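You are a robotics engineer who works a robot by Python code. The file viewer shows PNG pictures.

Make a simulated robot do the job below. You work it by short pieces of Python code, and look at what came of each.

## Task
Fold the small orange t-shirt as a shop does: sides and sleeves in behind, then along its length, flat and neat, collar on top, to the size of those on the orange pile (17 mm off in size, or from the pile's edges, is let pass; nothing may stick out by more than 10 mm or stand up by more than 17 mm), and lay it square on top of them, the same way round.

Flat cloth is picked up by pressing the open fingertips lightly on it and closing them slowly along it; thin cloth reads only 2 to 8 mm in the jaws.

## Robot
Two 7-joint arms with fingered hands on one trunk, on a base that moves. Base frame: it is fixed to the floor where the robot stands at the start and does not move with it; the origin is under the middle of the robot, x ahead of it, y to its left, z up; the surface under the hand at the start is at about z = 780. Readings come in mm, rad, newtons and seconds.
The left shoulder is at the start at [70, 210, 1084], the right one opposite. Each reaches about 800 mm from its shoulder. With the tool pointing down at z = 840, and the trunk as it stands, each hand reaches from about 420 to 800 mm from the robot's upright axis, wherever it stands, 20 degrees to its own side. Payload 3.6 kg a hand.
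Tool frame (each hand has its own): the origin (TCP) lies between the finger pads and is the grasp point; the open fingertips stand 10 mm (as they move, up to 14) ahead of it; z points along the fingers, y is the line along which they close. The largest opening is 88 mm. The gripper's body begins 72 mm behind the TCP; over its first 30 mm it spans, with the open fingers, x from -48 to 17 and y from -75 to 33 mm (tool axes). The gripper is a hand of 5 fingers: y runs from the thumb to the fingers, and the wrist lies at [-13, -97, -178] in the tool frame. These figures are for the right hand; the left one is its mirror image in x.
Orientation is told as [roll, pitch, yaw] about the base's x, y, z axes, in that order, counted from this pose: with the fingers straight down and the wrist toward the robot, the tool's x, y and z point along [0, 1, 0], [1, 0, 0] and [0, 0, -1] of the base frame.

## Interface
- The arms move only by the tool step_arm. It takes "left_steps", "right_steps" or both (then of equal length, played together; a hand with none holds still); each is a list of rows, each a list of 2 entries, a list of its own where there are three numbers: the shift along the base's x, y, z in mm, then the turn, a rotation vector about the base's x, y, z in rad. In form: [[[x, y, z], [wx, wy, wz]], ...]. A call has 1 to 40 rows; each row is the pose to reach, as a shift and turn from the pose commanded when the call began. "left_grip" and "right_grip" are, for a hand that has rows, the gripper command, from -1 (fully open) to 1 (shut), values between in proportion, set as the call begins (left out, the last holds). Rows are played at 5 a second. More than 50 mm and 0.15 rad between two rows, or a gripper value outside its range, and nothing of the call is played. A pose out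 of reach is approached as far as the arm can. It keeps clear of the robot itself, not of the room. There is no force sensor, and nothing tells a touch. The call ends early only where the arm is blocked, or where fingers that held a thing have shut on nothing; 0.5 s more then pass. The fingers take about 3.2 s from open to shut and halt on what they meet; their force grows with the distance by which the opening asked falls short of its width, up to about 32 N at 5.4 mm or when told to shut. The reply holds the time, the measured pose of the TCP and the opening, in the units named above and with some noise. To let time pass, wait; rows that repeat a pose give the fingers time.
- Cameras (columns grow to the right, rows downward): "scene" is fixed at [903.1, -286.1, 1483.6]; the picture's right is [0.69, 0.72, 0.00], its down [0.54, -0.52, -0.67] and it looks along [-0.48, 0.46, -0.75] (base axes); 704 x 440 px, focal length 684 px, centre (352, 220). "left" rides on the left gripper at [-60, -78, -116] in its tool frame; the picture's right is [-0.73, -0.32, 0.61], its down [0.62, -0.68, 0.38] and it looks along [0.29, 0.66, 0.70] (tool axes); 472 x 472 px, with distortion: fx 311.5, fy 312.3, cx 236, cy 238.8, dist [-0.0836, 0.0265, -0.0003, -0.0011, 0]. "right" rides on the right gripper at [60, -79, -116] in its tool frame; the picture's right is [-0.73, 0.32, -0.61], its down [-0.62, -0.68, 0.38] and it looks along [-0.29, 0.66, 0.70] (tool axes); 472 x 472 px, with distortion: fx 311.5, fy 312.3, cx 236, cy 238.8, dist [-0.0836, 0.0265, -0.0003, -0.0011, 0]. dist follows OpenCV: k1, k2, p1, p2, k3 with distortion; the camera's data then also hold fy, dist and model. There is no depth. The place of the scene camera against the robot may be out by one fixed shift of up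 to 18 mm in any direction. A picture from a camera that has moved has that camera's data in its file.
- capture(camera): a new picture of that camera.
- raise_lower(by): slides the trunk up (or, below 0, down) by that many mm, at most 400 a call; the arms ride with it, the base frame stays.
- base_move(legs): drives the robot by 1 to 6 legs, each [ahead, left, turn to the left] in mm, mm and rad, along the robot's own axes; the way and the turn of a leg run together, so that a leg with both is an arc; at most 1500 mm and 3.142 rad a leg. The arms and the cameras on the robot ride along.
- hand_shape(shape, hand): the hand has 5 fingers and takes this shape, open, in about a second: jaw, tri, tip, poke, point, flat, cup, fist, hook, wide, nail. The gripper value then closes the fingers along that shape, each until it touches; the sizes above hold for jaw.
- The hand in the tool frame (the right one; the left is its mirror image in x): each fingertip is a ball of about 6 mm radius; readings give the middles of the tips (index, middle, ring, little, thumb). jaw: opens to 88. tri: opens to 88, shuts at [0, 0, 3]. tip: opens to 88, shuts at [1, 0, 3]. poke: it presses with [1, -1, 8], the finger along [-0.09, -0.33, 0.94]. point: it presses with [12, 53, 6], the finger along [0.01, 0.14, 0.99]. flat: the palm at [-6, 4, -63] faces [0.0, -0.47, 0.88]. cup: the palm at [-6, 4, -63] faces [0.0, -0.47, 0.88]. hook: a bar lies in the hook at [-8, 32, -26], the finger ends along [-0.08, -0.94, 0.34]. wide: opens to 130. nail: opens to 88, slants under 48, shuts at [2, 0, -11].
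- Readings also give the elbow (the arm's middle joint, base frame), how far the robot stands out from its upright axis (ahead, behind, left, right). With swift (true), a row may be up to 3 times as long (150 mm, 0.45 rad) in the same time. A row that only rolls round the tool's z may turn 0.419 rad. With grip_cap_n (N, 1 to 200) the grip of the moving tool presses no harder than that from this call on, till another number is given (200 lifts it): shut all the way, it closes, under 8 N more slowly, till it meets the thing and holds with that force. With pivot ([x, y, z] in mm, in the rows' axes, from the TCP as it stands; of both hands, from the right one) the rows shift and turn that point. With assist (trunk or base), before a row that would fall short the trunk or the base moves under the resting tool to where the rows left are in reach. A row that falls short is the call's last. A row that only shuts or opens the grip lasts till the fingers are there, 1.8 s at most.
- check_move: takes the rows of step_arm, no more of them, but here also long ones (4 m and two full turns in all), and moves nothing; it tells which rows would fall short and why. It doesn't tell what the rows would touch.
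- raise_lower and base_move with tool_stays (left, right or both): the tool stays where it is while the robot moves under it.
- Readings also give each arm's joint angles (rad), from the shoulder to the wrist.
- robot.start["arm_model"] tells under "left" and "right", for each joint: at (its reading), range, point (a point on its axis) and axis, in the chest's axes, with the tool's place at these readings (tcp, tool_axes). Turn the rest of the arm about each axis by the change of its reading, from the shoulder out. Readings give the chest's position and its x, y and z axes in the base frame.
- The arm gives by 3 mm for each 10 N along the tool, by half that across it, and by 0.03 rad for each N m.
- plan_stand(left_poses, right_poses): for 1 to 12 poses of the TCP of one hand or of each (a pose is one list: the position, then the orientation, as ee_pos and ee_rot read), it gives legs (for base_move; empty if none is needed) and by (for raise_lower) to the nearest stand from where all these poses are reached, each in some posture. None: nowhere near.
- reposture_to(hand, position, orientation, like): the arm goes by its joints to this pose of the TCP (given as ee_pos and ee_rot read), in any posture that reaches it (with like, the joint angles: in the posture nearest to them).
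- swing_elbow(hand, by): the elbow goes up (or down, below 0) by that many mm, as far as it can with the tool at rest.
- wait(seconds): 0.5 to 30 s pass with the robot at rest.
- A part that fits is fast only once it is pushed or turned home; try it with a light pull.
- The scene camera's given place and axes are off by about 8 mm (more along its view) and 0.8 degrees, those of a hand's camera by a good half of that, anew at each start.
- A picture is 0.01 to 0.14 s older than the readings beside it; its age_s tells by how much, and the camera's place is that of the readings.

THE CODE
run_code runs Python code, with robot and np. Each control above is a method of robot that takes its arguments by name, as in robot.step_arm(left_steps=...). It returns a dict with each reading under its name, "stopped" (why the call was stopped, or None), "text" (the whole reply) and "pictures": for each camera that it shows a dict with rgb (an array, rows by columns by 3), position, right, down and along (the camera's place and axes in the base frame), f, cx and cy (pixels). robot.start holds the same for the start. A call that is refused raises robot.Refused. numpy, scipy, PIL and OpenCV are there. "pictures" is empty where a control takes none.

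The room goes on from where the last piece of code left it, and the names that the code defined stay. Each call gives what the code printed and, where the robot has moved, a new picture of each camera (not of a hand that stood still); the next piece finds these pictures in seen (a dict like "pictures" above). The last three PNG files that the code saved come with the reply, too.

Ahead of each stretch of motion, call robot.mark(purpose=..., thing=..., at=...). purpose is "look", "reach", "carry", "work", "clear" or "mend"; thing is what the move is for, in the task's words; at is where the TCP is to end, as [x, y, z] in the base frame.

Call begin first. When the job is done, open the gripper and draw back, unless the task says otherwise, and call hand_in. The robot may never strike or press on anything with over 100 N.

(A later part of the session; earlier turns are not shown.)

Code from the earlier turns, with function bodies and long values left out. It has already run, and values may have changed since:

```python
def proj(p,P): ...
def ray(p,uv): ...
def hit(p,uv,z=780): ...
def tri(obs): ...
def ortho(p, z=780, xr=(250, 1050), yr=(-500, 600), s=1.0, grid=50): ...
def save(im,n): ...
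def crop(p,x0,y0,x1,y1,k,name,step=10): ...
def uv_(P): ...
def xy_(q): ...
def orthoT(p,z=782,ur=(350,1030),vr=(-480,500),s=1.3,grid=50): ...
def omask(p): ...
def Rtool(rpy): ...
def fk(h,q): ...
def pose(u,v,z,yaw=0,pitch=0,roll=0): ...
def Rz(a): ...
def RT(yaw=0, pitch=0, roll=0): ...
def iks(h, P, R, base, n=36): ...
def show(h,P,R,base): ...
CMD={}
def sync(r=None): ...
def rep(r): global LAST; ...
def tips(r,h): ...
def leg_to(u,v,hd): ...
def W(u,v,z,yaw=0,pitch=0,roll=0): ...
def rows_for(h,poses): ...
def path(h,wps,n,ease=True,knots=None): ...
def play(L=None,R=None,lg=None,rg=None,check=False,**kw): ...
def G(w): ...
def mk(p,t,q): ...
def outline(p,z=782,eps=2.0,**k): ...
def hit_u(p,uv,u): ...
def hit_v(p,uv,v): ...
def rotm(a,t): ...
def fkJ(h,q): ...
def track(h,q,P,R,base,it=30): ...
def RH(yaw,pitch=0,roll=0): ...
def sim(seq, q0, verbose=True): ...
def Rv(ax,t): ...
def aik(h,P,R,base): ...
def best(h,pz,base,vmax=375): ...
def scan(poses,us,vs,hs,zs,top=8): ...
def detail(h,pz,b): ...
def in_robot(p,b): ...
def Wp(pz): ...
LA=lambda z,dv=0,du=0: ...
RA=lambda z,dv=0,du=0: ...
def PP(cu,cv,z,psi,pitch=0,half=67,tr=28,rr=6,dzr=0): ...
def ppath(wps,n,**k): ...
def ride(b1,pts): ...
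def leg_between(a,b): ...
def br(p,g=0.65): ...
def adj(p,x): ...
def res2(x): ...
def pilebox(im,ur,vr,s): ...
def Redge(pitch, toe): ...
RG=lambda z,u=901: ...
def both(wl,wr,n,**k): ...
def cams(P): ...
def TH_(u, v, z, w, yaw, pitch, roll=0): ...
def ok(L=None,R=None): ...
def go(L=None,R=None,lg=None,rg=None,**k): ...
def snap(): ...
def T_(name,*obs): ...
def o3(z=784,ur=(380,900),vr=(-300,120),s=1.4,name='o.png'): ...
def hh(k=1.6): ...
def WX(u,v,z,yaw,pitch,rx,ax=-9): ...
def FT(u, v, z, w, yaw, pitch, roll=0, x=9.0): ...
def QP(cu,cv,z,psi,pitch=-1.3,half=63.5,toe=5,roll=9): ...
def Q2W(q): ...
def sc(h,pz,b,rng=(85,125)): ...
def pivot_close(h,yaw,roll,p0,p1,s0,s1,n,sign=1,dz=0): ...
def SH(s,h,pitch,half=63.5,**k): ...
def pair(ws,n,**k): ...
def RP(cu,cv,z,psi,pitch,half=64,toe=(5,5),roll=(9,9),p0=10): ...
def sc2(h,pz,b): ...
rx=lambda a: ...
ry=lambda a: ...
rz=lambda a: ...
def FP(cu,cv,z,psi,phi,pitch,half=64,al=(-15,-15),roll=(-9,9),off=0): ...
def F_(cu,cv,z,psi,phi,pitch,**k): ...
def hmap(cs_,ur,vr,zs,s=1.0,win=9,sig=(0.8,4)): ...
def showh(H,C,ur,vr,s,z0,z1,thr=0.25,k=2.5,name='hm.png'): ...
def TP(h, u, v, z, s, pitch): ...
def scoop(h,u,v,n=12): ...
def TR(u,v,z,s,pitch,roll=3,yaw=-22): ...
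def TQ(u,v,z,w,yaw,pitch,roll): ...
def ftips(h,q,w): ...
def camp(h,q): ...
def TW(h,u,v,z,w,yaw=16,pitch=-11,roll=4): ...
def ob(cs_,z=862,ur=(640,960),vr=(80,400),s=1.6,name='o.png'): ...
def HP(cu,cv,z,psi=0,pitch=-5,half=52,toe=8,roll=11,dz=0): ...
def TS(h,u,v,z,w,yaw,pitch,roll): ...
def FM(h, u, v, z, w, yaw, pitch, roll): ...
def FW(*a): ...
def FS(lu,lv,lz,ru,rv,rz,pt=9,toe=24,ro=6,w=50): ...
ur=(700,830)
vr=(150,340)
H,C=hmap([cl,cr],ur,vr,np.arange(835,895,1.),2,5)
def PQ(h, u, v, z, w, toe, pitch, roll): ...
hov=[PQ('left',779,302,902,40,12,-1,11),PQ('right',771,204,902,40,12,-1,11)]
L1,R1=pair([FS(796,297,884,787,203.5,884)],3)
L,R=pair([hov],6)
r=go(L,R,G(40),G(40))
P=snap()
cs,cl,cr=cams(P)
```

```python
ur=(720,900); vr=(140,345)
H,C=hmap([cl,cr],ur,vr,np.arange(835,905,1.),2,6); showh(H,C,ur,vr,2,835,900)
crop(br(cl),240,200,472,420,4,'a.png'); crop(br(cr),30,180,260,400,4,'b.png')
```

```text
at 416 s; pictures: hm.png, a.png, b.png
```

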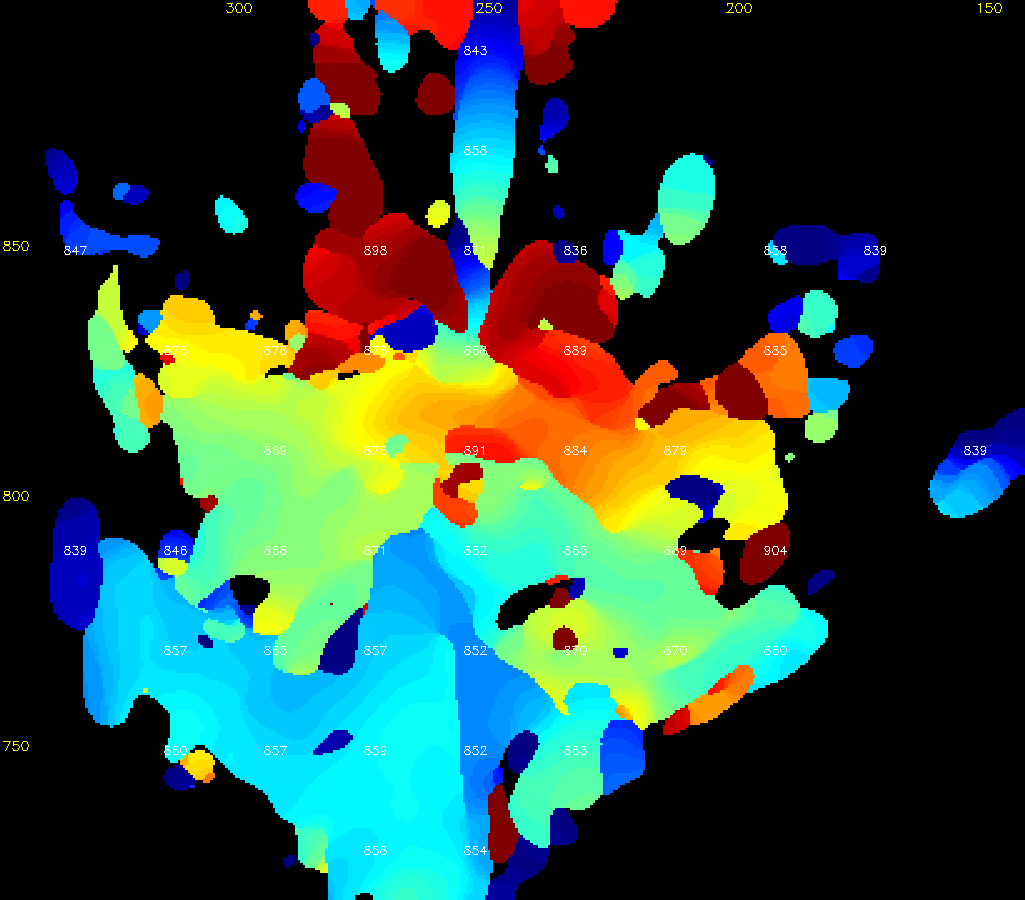

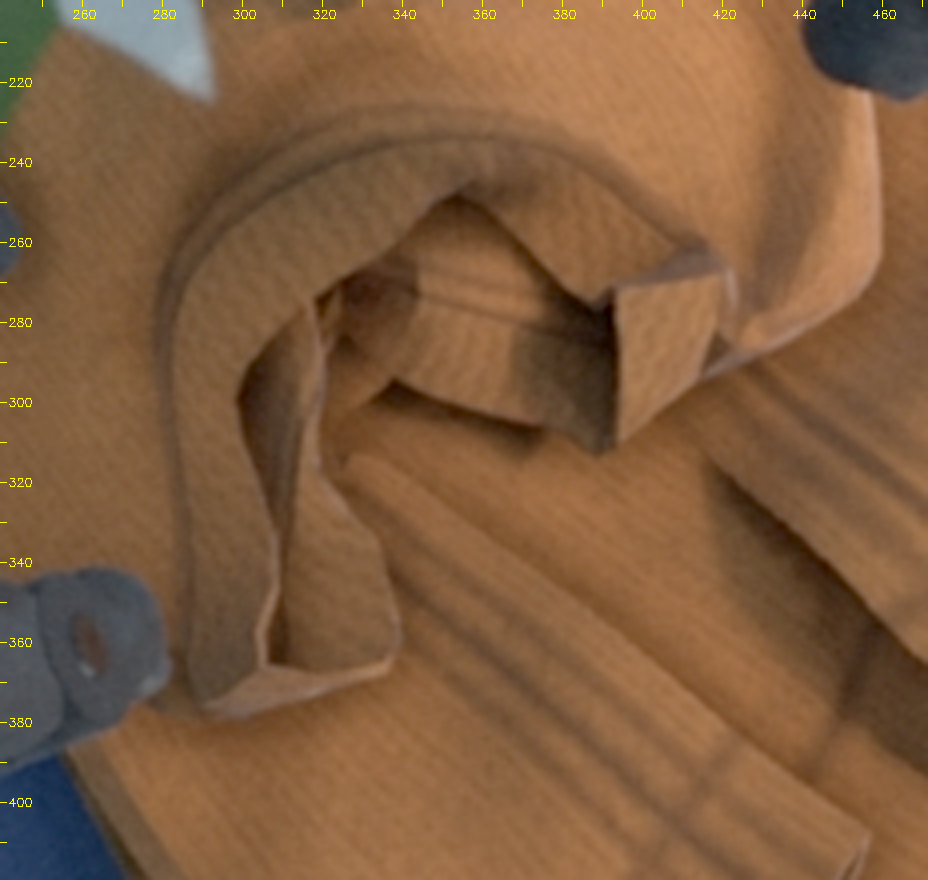

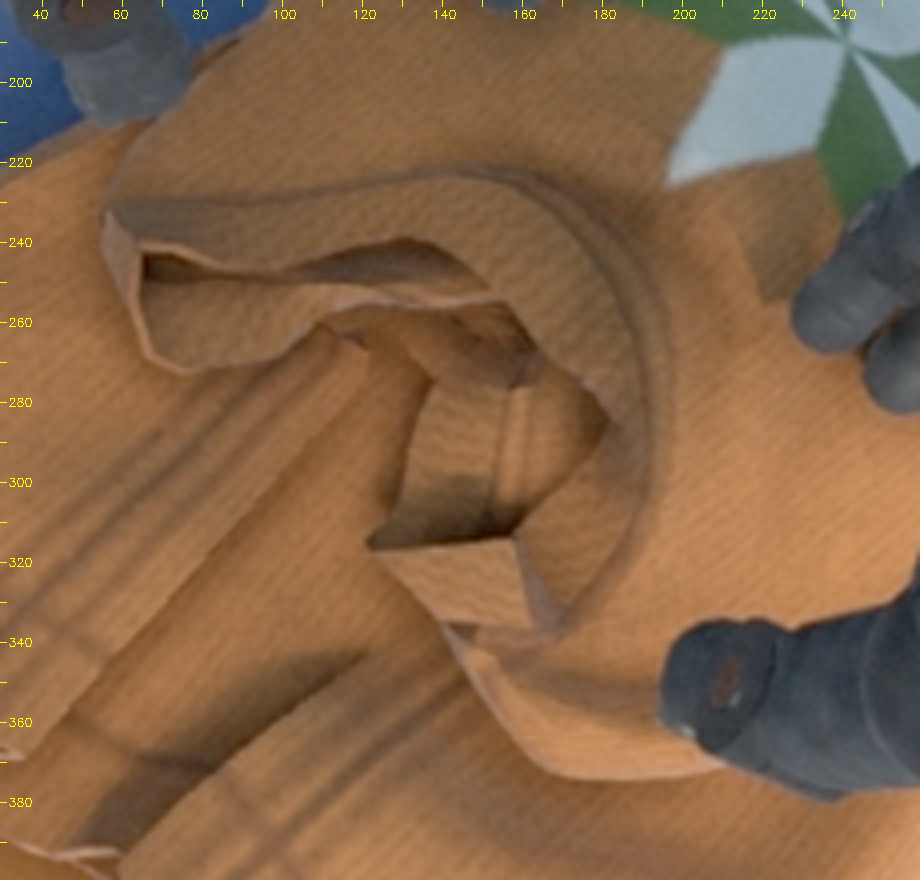

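```python
mk('mend','small orange t-shirt',(804,254,862))
pin=[PQ('left',786,305,858.5,40,12,-3,11),PQ('right',772,204,858.5,40,12,-3,11)]
L,R=pair([[PQ('left',786,305,885,40,12,-3,11),PQ('right',772,204,885,40,12,-3,11)],pin],7); r=go(L,R)
P=snap(); cs,cl,cr=cams(P); hh(); crop(br(cs),560,90,704,330,4,'s.png')
ob([cl,cr],858,(680,900),(120,360),2.4)
for h in ('left','right'): print(tips(r,h).round(0))
```

```text
t 417.6 stopped None
left uvz [811.8 299.8 863.3] rpy [-11.   -3.2 -12. ] open 39.4 elbow [ 426.  357. 1073.] q [1.543, 0.684, -1.7, 1.232, 1.946, -0.764, -0.244]
right uvz [797.1 208.6 862.9] rpy [11.1 -3.2 11.9] open 39.6 elbow [ 726. -131. 1143.] q [1.806, 0.016, -2.053, 1.44, 1.086, -1.096, 1.988]
base [ 307.4 -133.4] 27.18 chest z 1083.8 out [700.0, 270.0, 450.0, 270.0]
  err left [ 0.4 -0.3  1. ] tips [[-5.4, 25.9, 3.2], [8.9, 26.0, 3.2], [23.2, 26.0, 0.9], [36.4, 28.2, -11.0], [0.5, -26.9, 2.0]]
  err right [-0.2 -0.3  0.6] tips [[4.8, 26.3, 4.3], [-8.9, 25.5, 3.1], [-22.8, 26.9, 0.0], [-34.6, 28.2, -9.9], [-0.1, -27.6, 2.6]]
[[836. 289. 863.]
 [839. 302. 860.]
 [842. 316. 859.]
 [847. 331. 869.]
 [786. 306. 860.]]
[[822. 219. 861.]
 [824. 206. 860.]
 [828. 192. 860.]
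 [832. 179. 868.]
 [770. 203. 859.]]
at 418 s; pictures: scene, right, left, h.png, s.png, o.png
```

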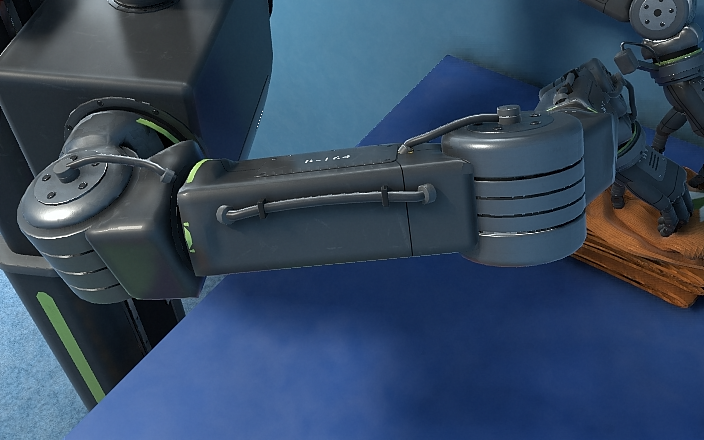

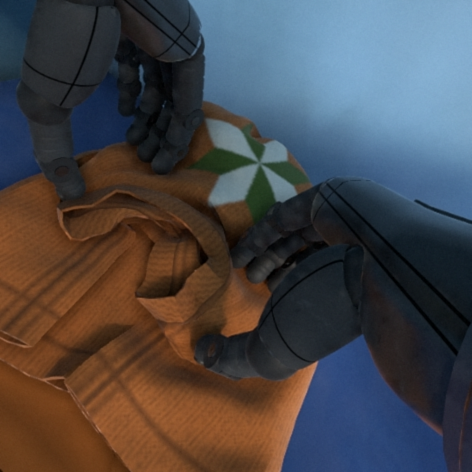

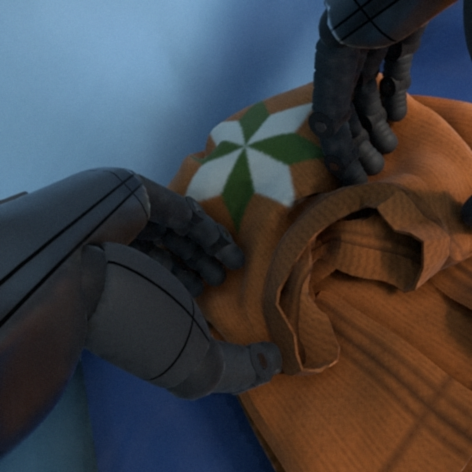

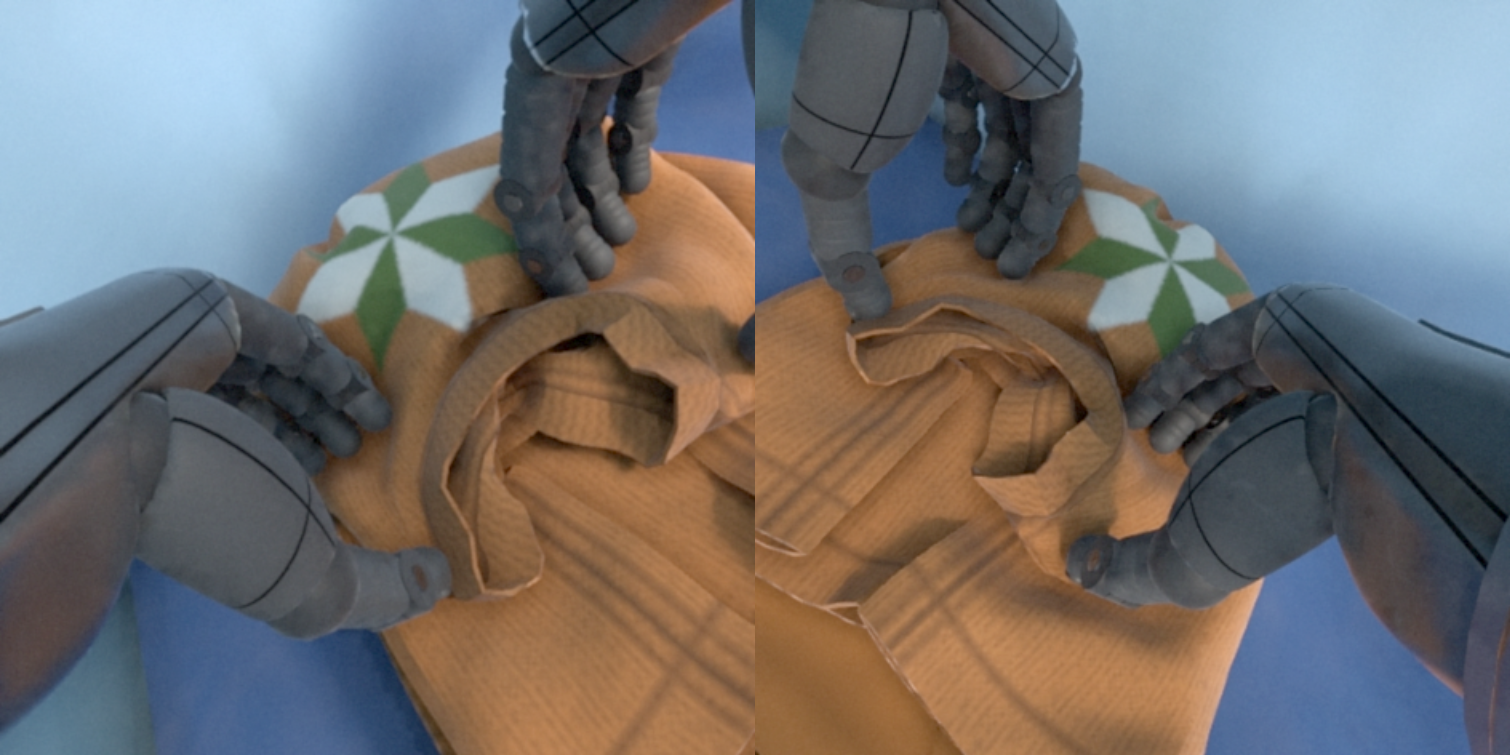

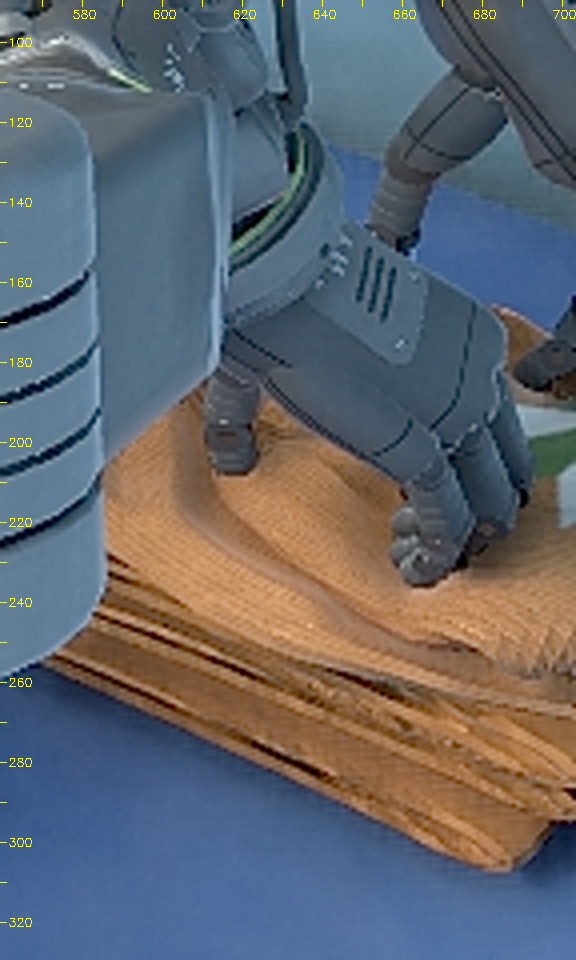

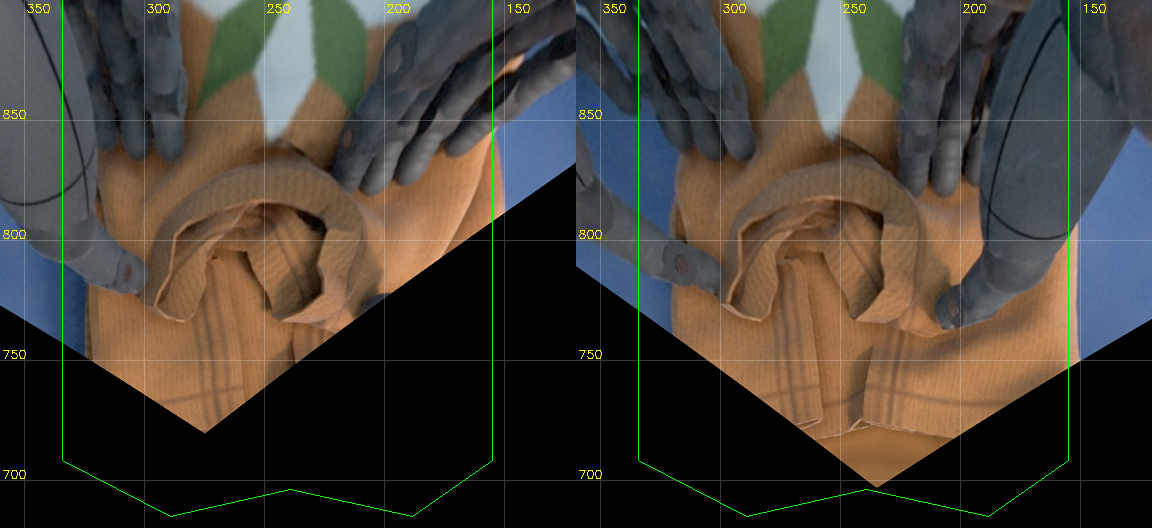

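```python
def up(h,du,dv,dz): return (CMD[h][0]+xy_([du,dv,dz])-xy_([0,0,0]),CMD[h][1])
zs=[0,0,0,0.3,0.7,1.2,1.6,2,2]
r=go([up('left',0,0,z) for z in zs],[up('right',0,0,z) for z in zs],1,1)
P=snap(); cs,cl,cr=cams(P); hh(); crop(br(cs),560,90,704,330,4,'s.png')
ob([cl,cr],858,(680,900),(120,360),2.4)
for h in ('left','right'): print(tips(r,h).round(0))
```

```text
t 421.7 stopped None
left uvz [811.3 299.9 864.4] rpy [-11.  -3. -12.] open 0.0 elbow [ 425.  358. 1074.] q [1.548, 0.686, -1.702, 1.236, 1.944, -0.77, -0.239]
right uvz [797.6 208.6 864.5] rpy [11.1 -3.  12. ] open 0.0 elbow [ 727. -131. 1144.] q [1.81, 0.017, -2.049, 1.442, 1.091, -1.098, 1.983]
base [ 307.4 -133.4] 27.18 chest z 1083.7 out [700.0, 270.0, 450.0, 270.0]
  err left [-0.  -0.1  0.1] tips [[-5.5, -5.5, 0.1], [8.6, 5.3, 2.9], [22.6, -2.3, 1.8], [35.6, -0.1, -10.7], [1.1, 5.7, 0.2]]
  err right [ 0.3 -0.3  0.2] tips [[6.1, 0.8, 3.6], [-9.0, 1.8, 2.8], [-21.8, -0.5, -1.5], [-35.8, -0.6, -10.2], [0.8, -10.6, 2.1]]
[[805. 296. 865.]
 [818. 307. 860.]
 [814. 322. 858.]
 [819. 336. 868.]
 [817. 300. 864.]]
[[797. 215. 862.]
 [801. 201. 860.]
 [802. 187. 862.]
 [805. 172. 868.]
 [787. 208. 862.]]
at 422 s; pictures: scene, right, left, h.png, s.png, o.png
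```

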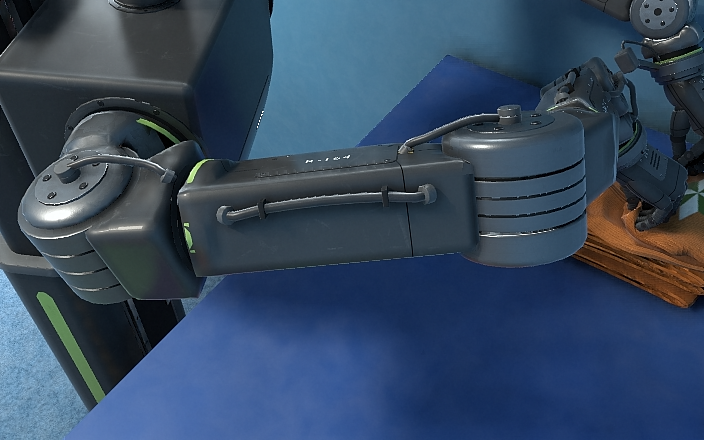

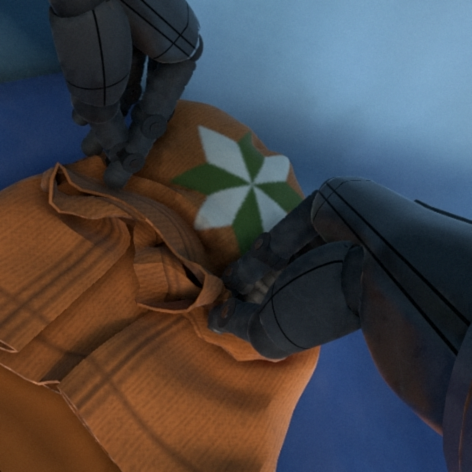

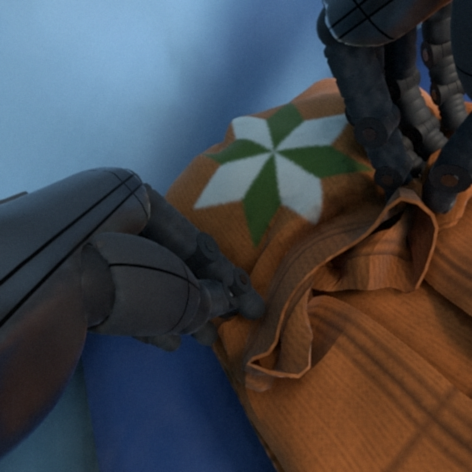

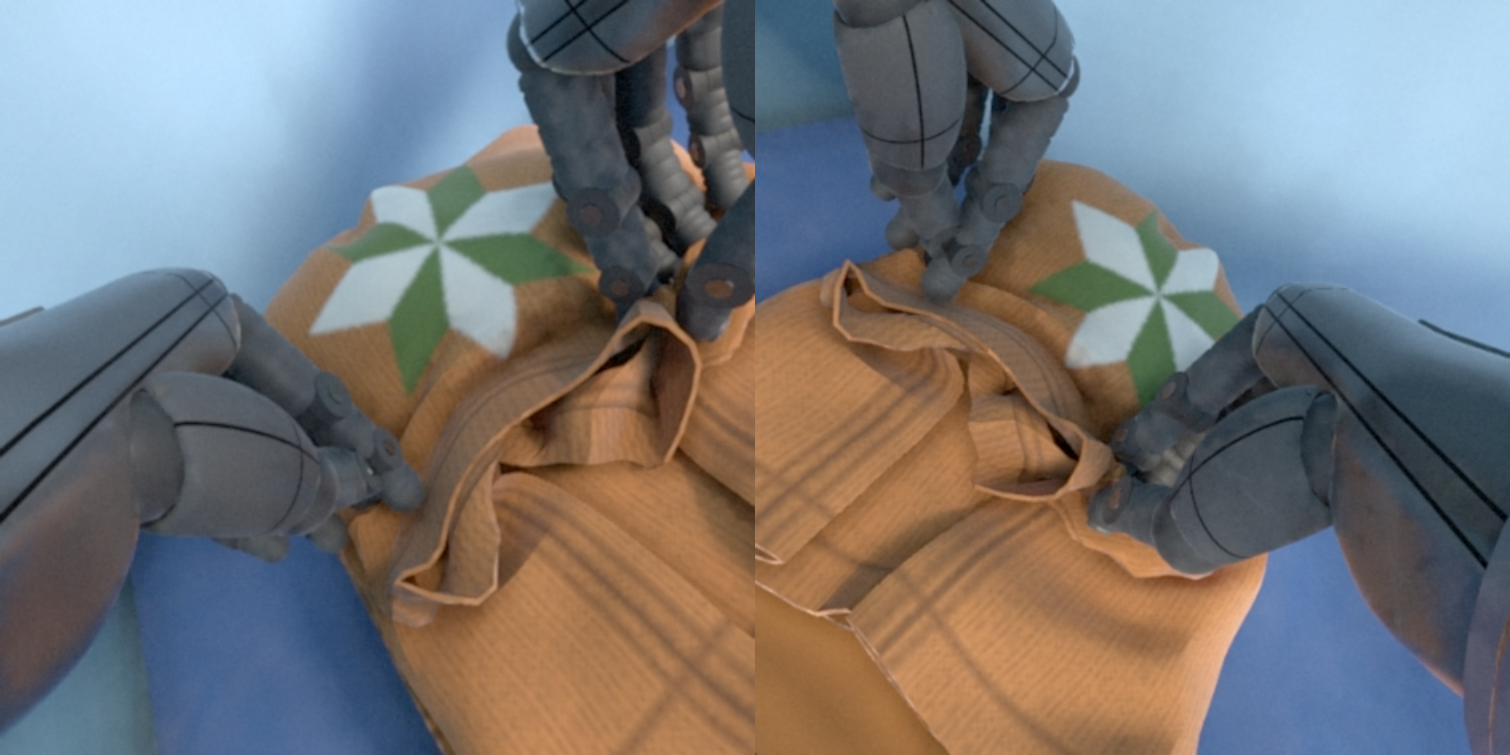

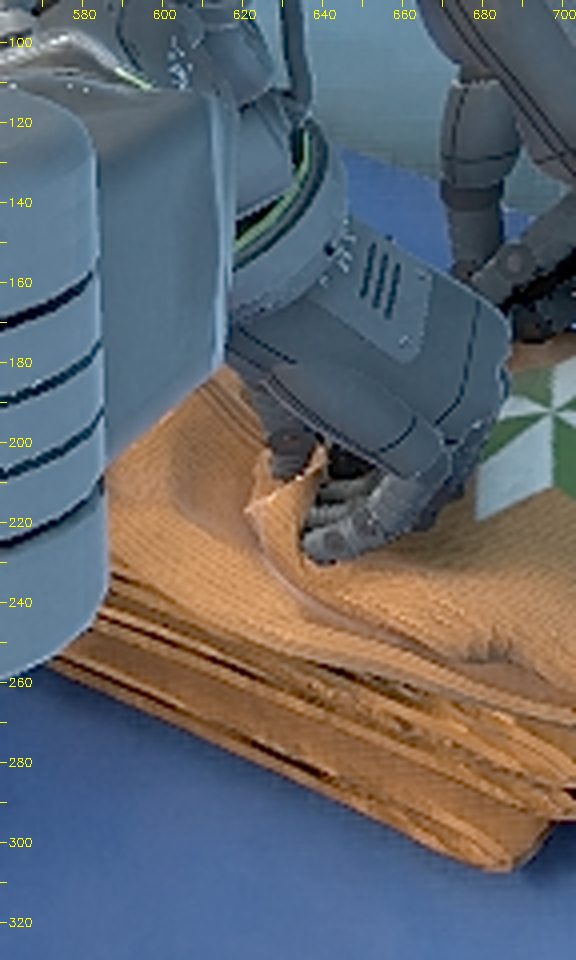

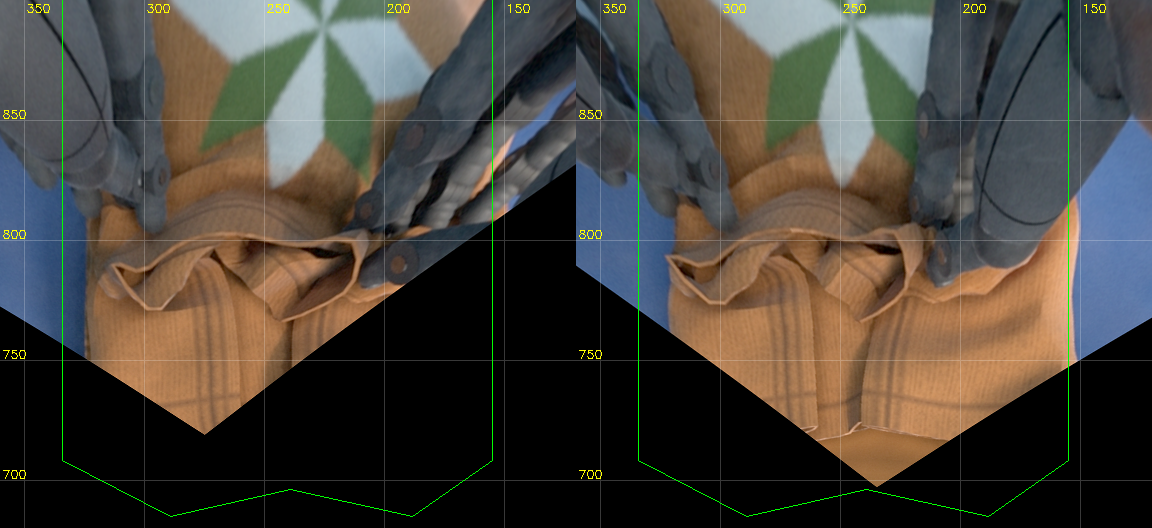

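```python
zs=[(0,4),(-2,9),(-4,14)]
r=go([up('left',du,0,z) for du,z in zs],[up('right',du,0,z) for du,z in zs])
P=snap(); cs,cl,cr=cams(P); hh(); crop(br(cs),560,90,704,330,4,'s.png')
ob([cl,cr],858,(680,900),(120,360),2.4)
for h in ('left','right'): print(tips(r,h).round(0))
```

```text
t 422.9 stopped None
left uvz [807.6 299.7 877.7] rpy [-11.  -3. -12.] open 0.0 elbow [ 420.  361. 1086.] q [1.6, 0.702, -1.744, 1.267, 1.97, -0.77, -0.223]
right uvz [793.7 208.5 877.6] rpy [11.1 -3.  11.9] open 0.0 elbow [ 726. -134. 1151.] q [1.834, 0.024, -2.028, 1.461, 1.112, -1.121, 1.974]
base [ 307.4 -133.4] 27.18 chest z 1082.9 out [690.0, 270.0, 460.0, 270.0]
  err left [ 0.2 -0.4 -0.6] tips [[-5.5, -5.5, 0.1], [9.6, 4.5, 2.7], [22.6, -2.3, 1.8], [35.6, -0.1, -10.7], [1.1, 8.3, -1.7]]
  err right [ 0.4 -0.4 -0.7] tips [[5.9, 2.5, 3.4], [-9.0, 1.8, 2.8], [-21.6, -2.1, -0.9], [-35.8, -0.6, -10.2], [1.4, -10.7, 2.1]]
[[801. 296. 878.]
 [814. 307. 873.]
 [810. 322. 872.]
 [815. 336. 881.]
 [816. 299. 880.]]
[[795. 215. 876.]
 [797. 201. 873.]
 [796. 187. 874.]
 [801. 172. 881.]
 [783. 208. 875.]]
at 423 s; pictures: scene, right, left, h.png, s.png, o.png
```

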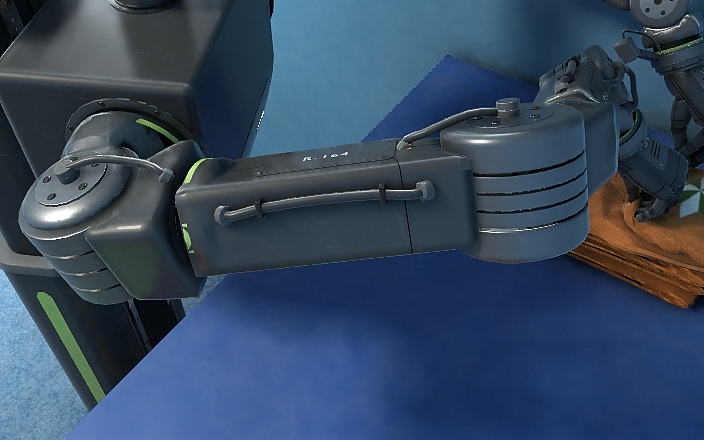

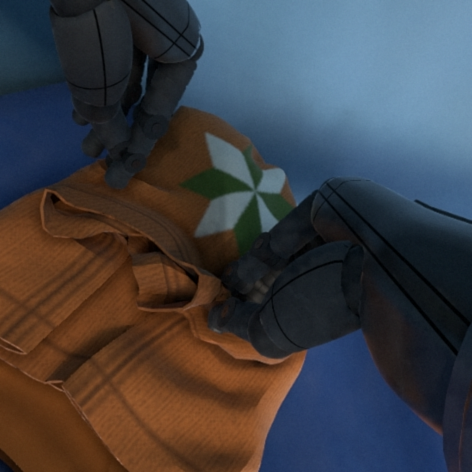

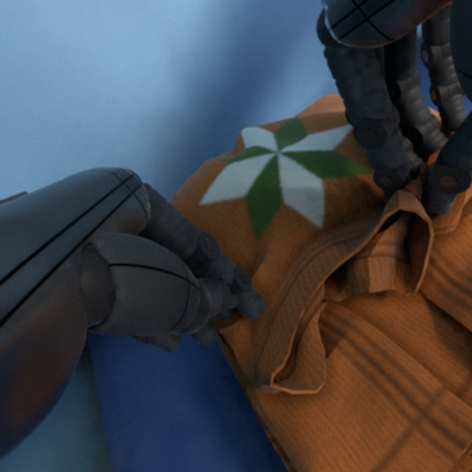

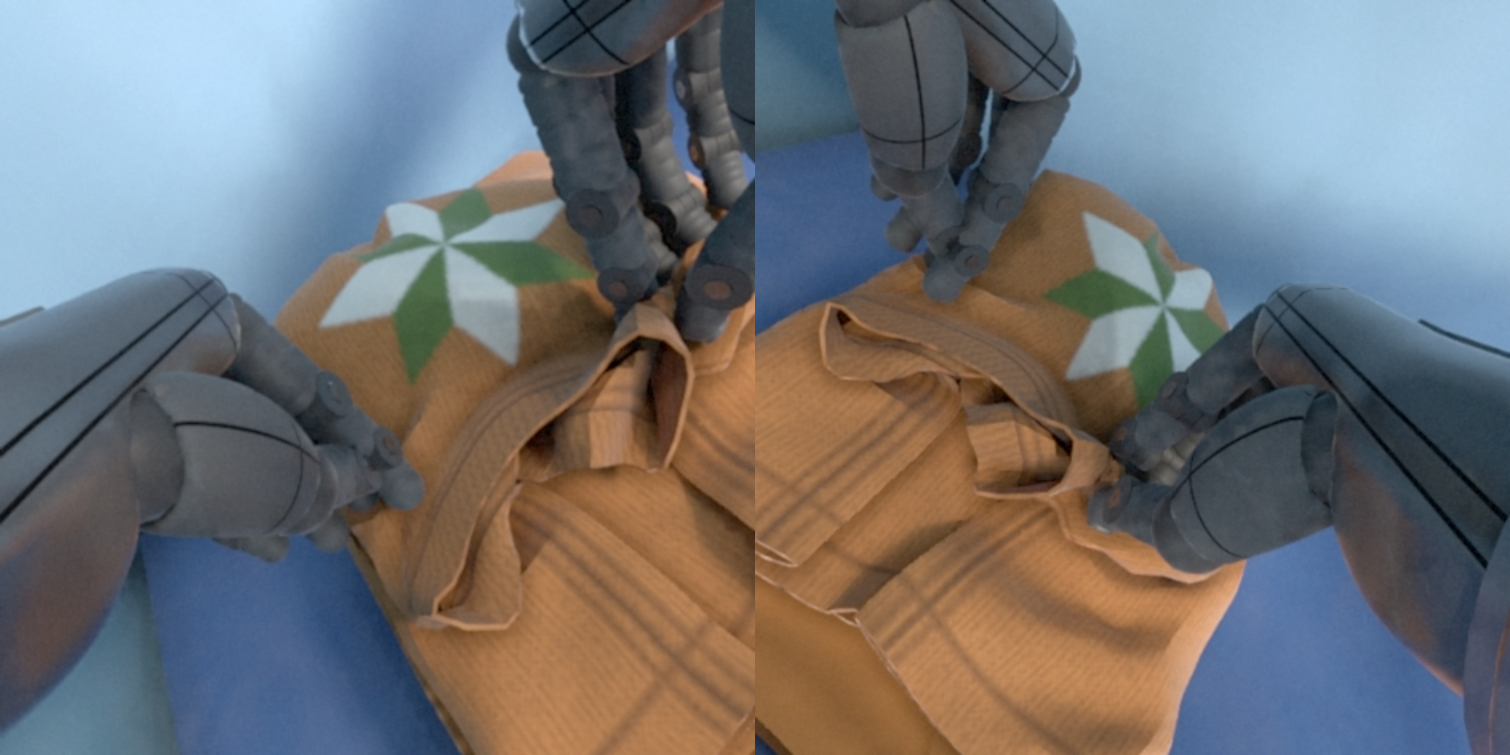

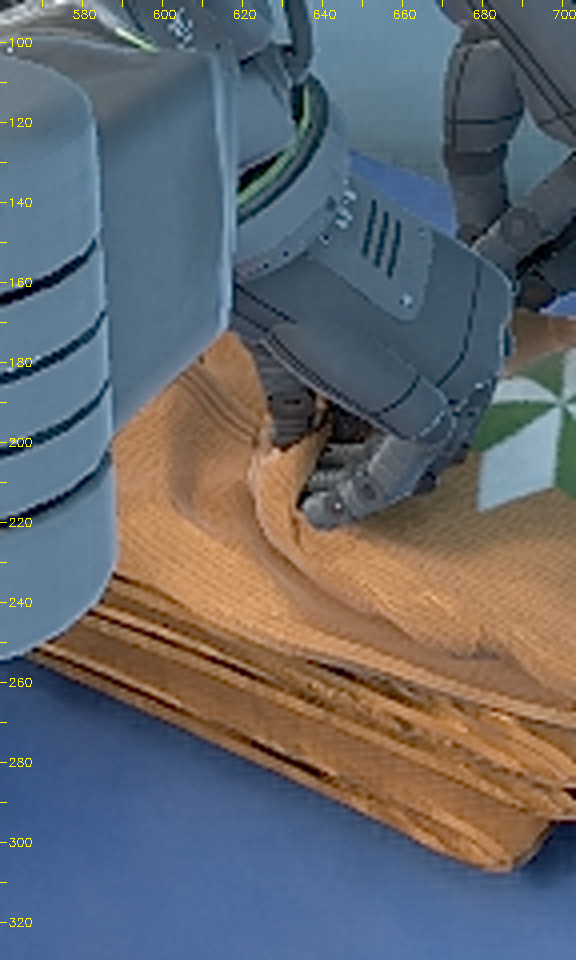

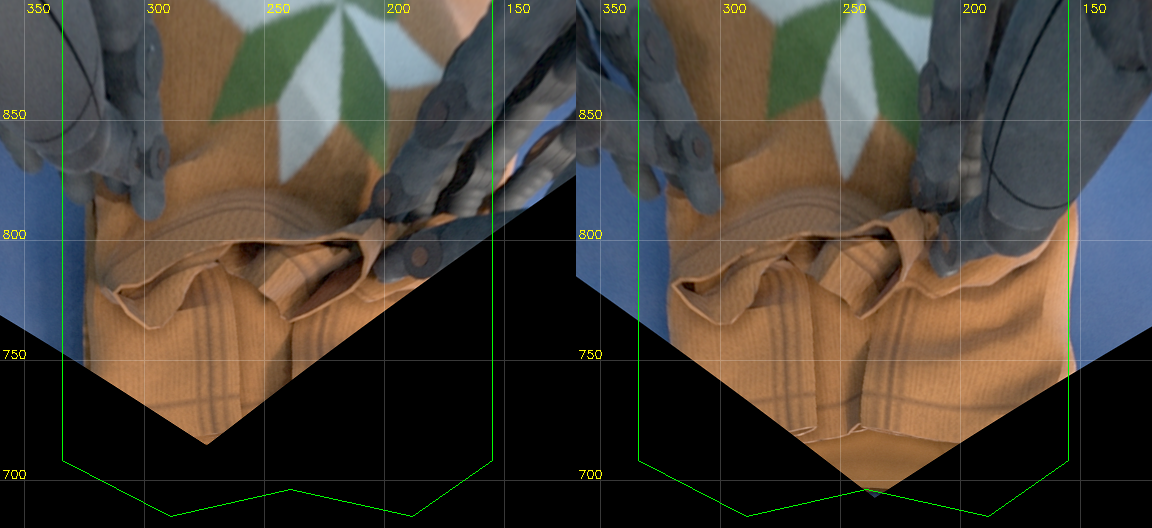

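```python
ur=(700,880); vr=(140,345)
H,C=hmap([cl,cr],ur,vr,np.arange(835,905,1.),2,5); showh(H,C,ur,vr,2,835,900)
crop(br(cl),180,220,400,440,4,'a.png'); crop(br(cr),10,120,330,420,3,'b.png')
```

```text
at 423 s; pictures: hm.png, a.png, b.png
```

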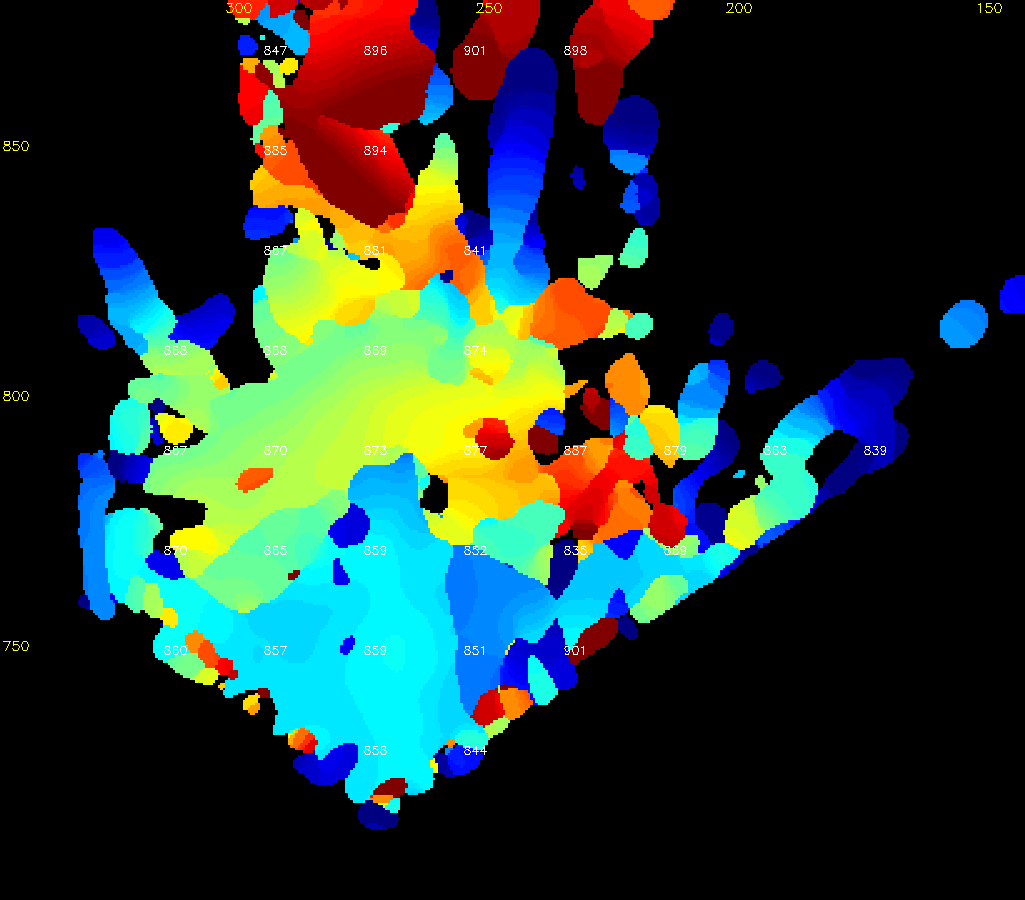

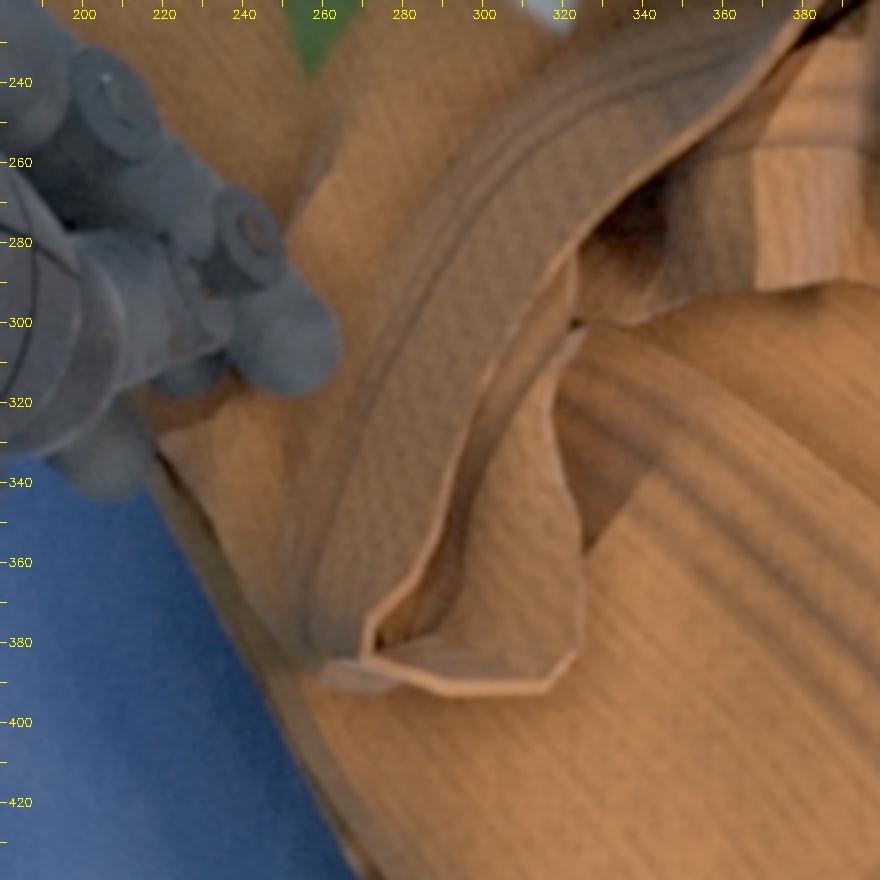

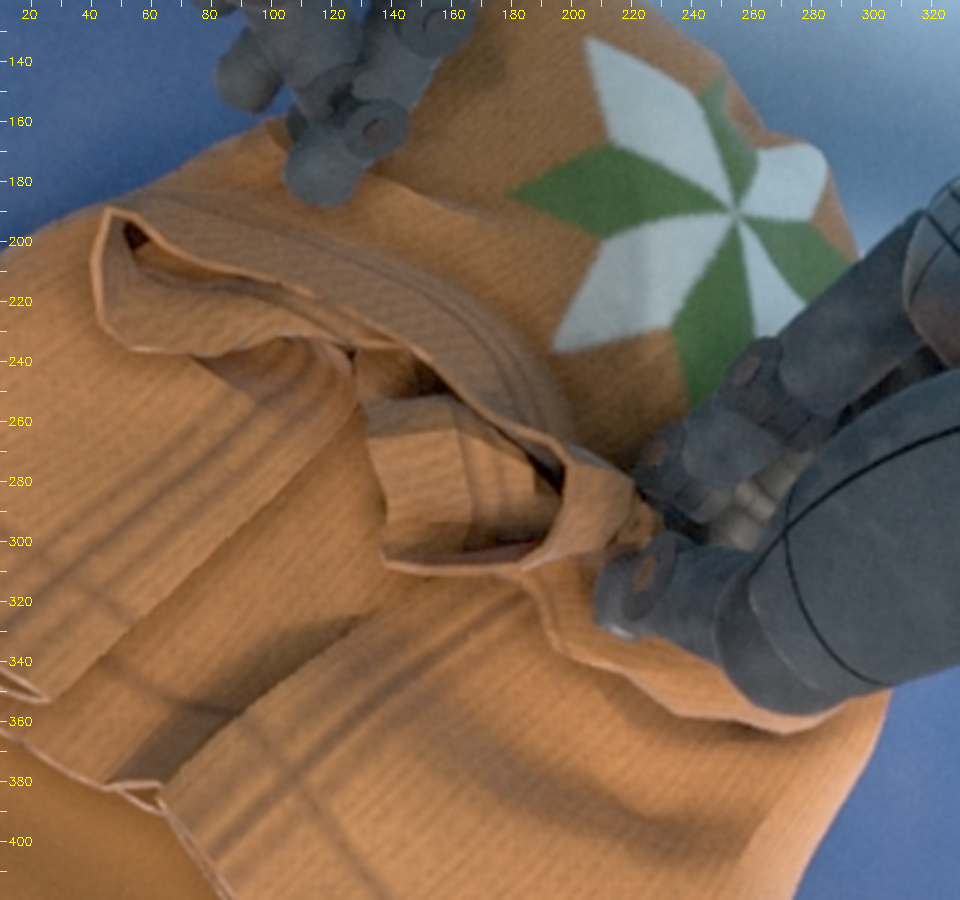

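```python
mk('mend','small orange t-shirt',(775,192,888))
L1=path('left',[up('left',-3,0,16)],2,ease=False); R1=path('right',[up('right',-3,-3,4)],2,ease=False)
go(L1,R1)
L=path('left',[W(785,302,905,-14,-3,-11)],8); R=path('right',[W(772,190,888,20,-3,9)],8)
r=go(L,R,G(36),None)
P=snap(); cs,cl,cr=cams(P); hh(); crop(br(cs),560,90,704,330,4,'s.png')
ob([cl,cr],862,(680,900),(120,360),2.4)
for h in ('left','right'): print(tips(r,h).round(0))
```

```text
t 423.9 stopped None
left uvz [805.1 299.9 893.3] rpy [-11.  -3. -12.] open 0.0 elbow [ 417.  363. 1092.] q [1.627, 0.716, -1.733, 1.286, 1.965, -0.796, -0.202]
right uvz [791.4 205.8 881.6] rpy [11.1 -3.  11.9] open 0.0 elbow [ 727. -136. 1154.] q [1.845, 0.035, -2.023, 1.484, 1.112, -1.131, 1.981]
base [ 307.4 -133.4] 27.18 chest z 1082.9 out [690.0, 270.0, 460.0, 270.0]
  err left [ 0.7 -0.2 -1. ] tips [[-5.0, -1.5, 0.6], [10.0, 5.9, 3.5], [22.6, 0.6, 0.7], [35.4, 3.0, -11.4], [1.2, 6.6, -0.3]]
  err right [ 1.  -0.1 -0.7] tips [[5.9, 2.5, 3.4], [-9.0, 1.8, 2.8], [-21.6, -2.1, -0.9], [-35.8, -0.6, -10.2], [1.4, -10.7, 2.1]]
t 426.0 stopped None
left uvz [785.1 302.  904.6] rpy [-11.2  -3.  -13.9] open 35.9 elbow [ 399.  370. 1096.] q [1.639, 0.78, -1.716, 1.36, 1.974, -0.827, -0.227]
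right uvz [772.2 189.1 887.5] rpy [ 8.9 -2.7 20.1] open 0.0 elbow [ 732. -154. 1168.] q [1.89, 0.094, -2.03, 1.616, 1.105, -1.087, 1.909]
base [ 307.4 -133.4] 27.18 chest z 1084.1 out [680.0, 270.0, 480.0, 280.0]
  err left [ 0.1 -0.  -0.4] tips [[-4.9, 23.6, 2.7], [9.5, 23.9, 2.9], [23.2, 24.6, -0.2], [36.6, 25.8, -10.3], [0.4, -24.6, 2.3]]
  err right [ 0.2 -0.9 -0.5] tips [[5.9, 2.5, 3.4], [-9.0, 1.8, 2.8], [-21.6, -2.1, -0.9], [-35.8, -0.6, -10.2], [1.4, -10.7, 2.1]]
[[807. 291. 904.]
 [811. 305. 901.]
 [815. 318. 902.]
 [819. 333. 909.]
 [761. 308. 901.]]
[[772. 196. 885.]
 [777. 182. 883.]
 [778. 168. 885.]
 [784. 154. 892.]
 [762. 187. 885.]]
at 426 s; pictures: scene, right, left, h.png, s.png, o.png
```

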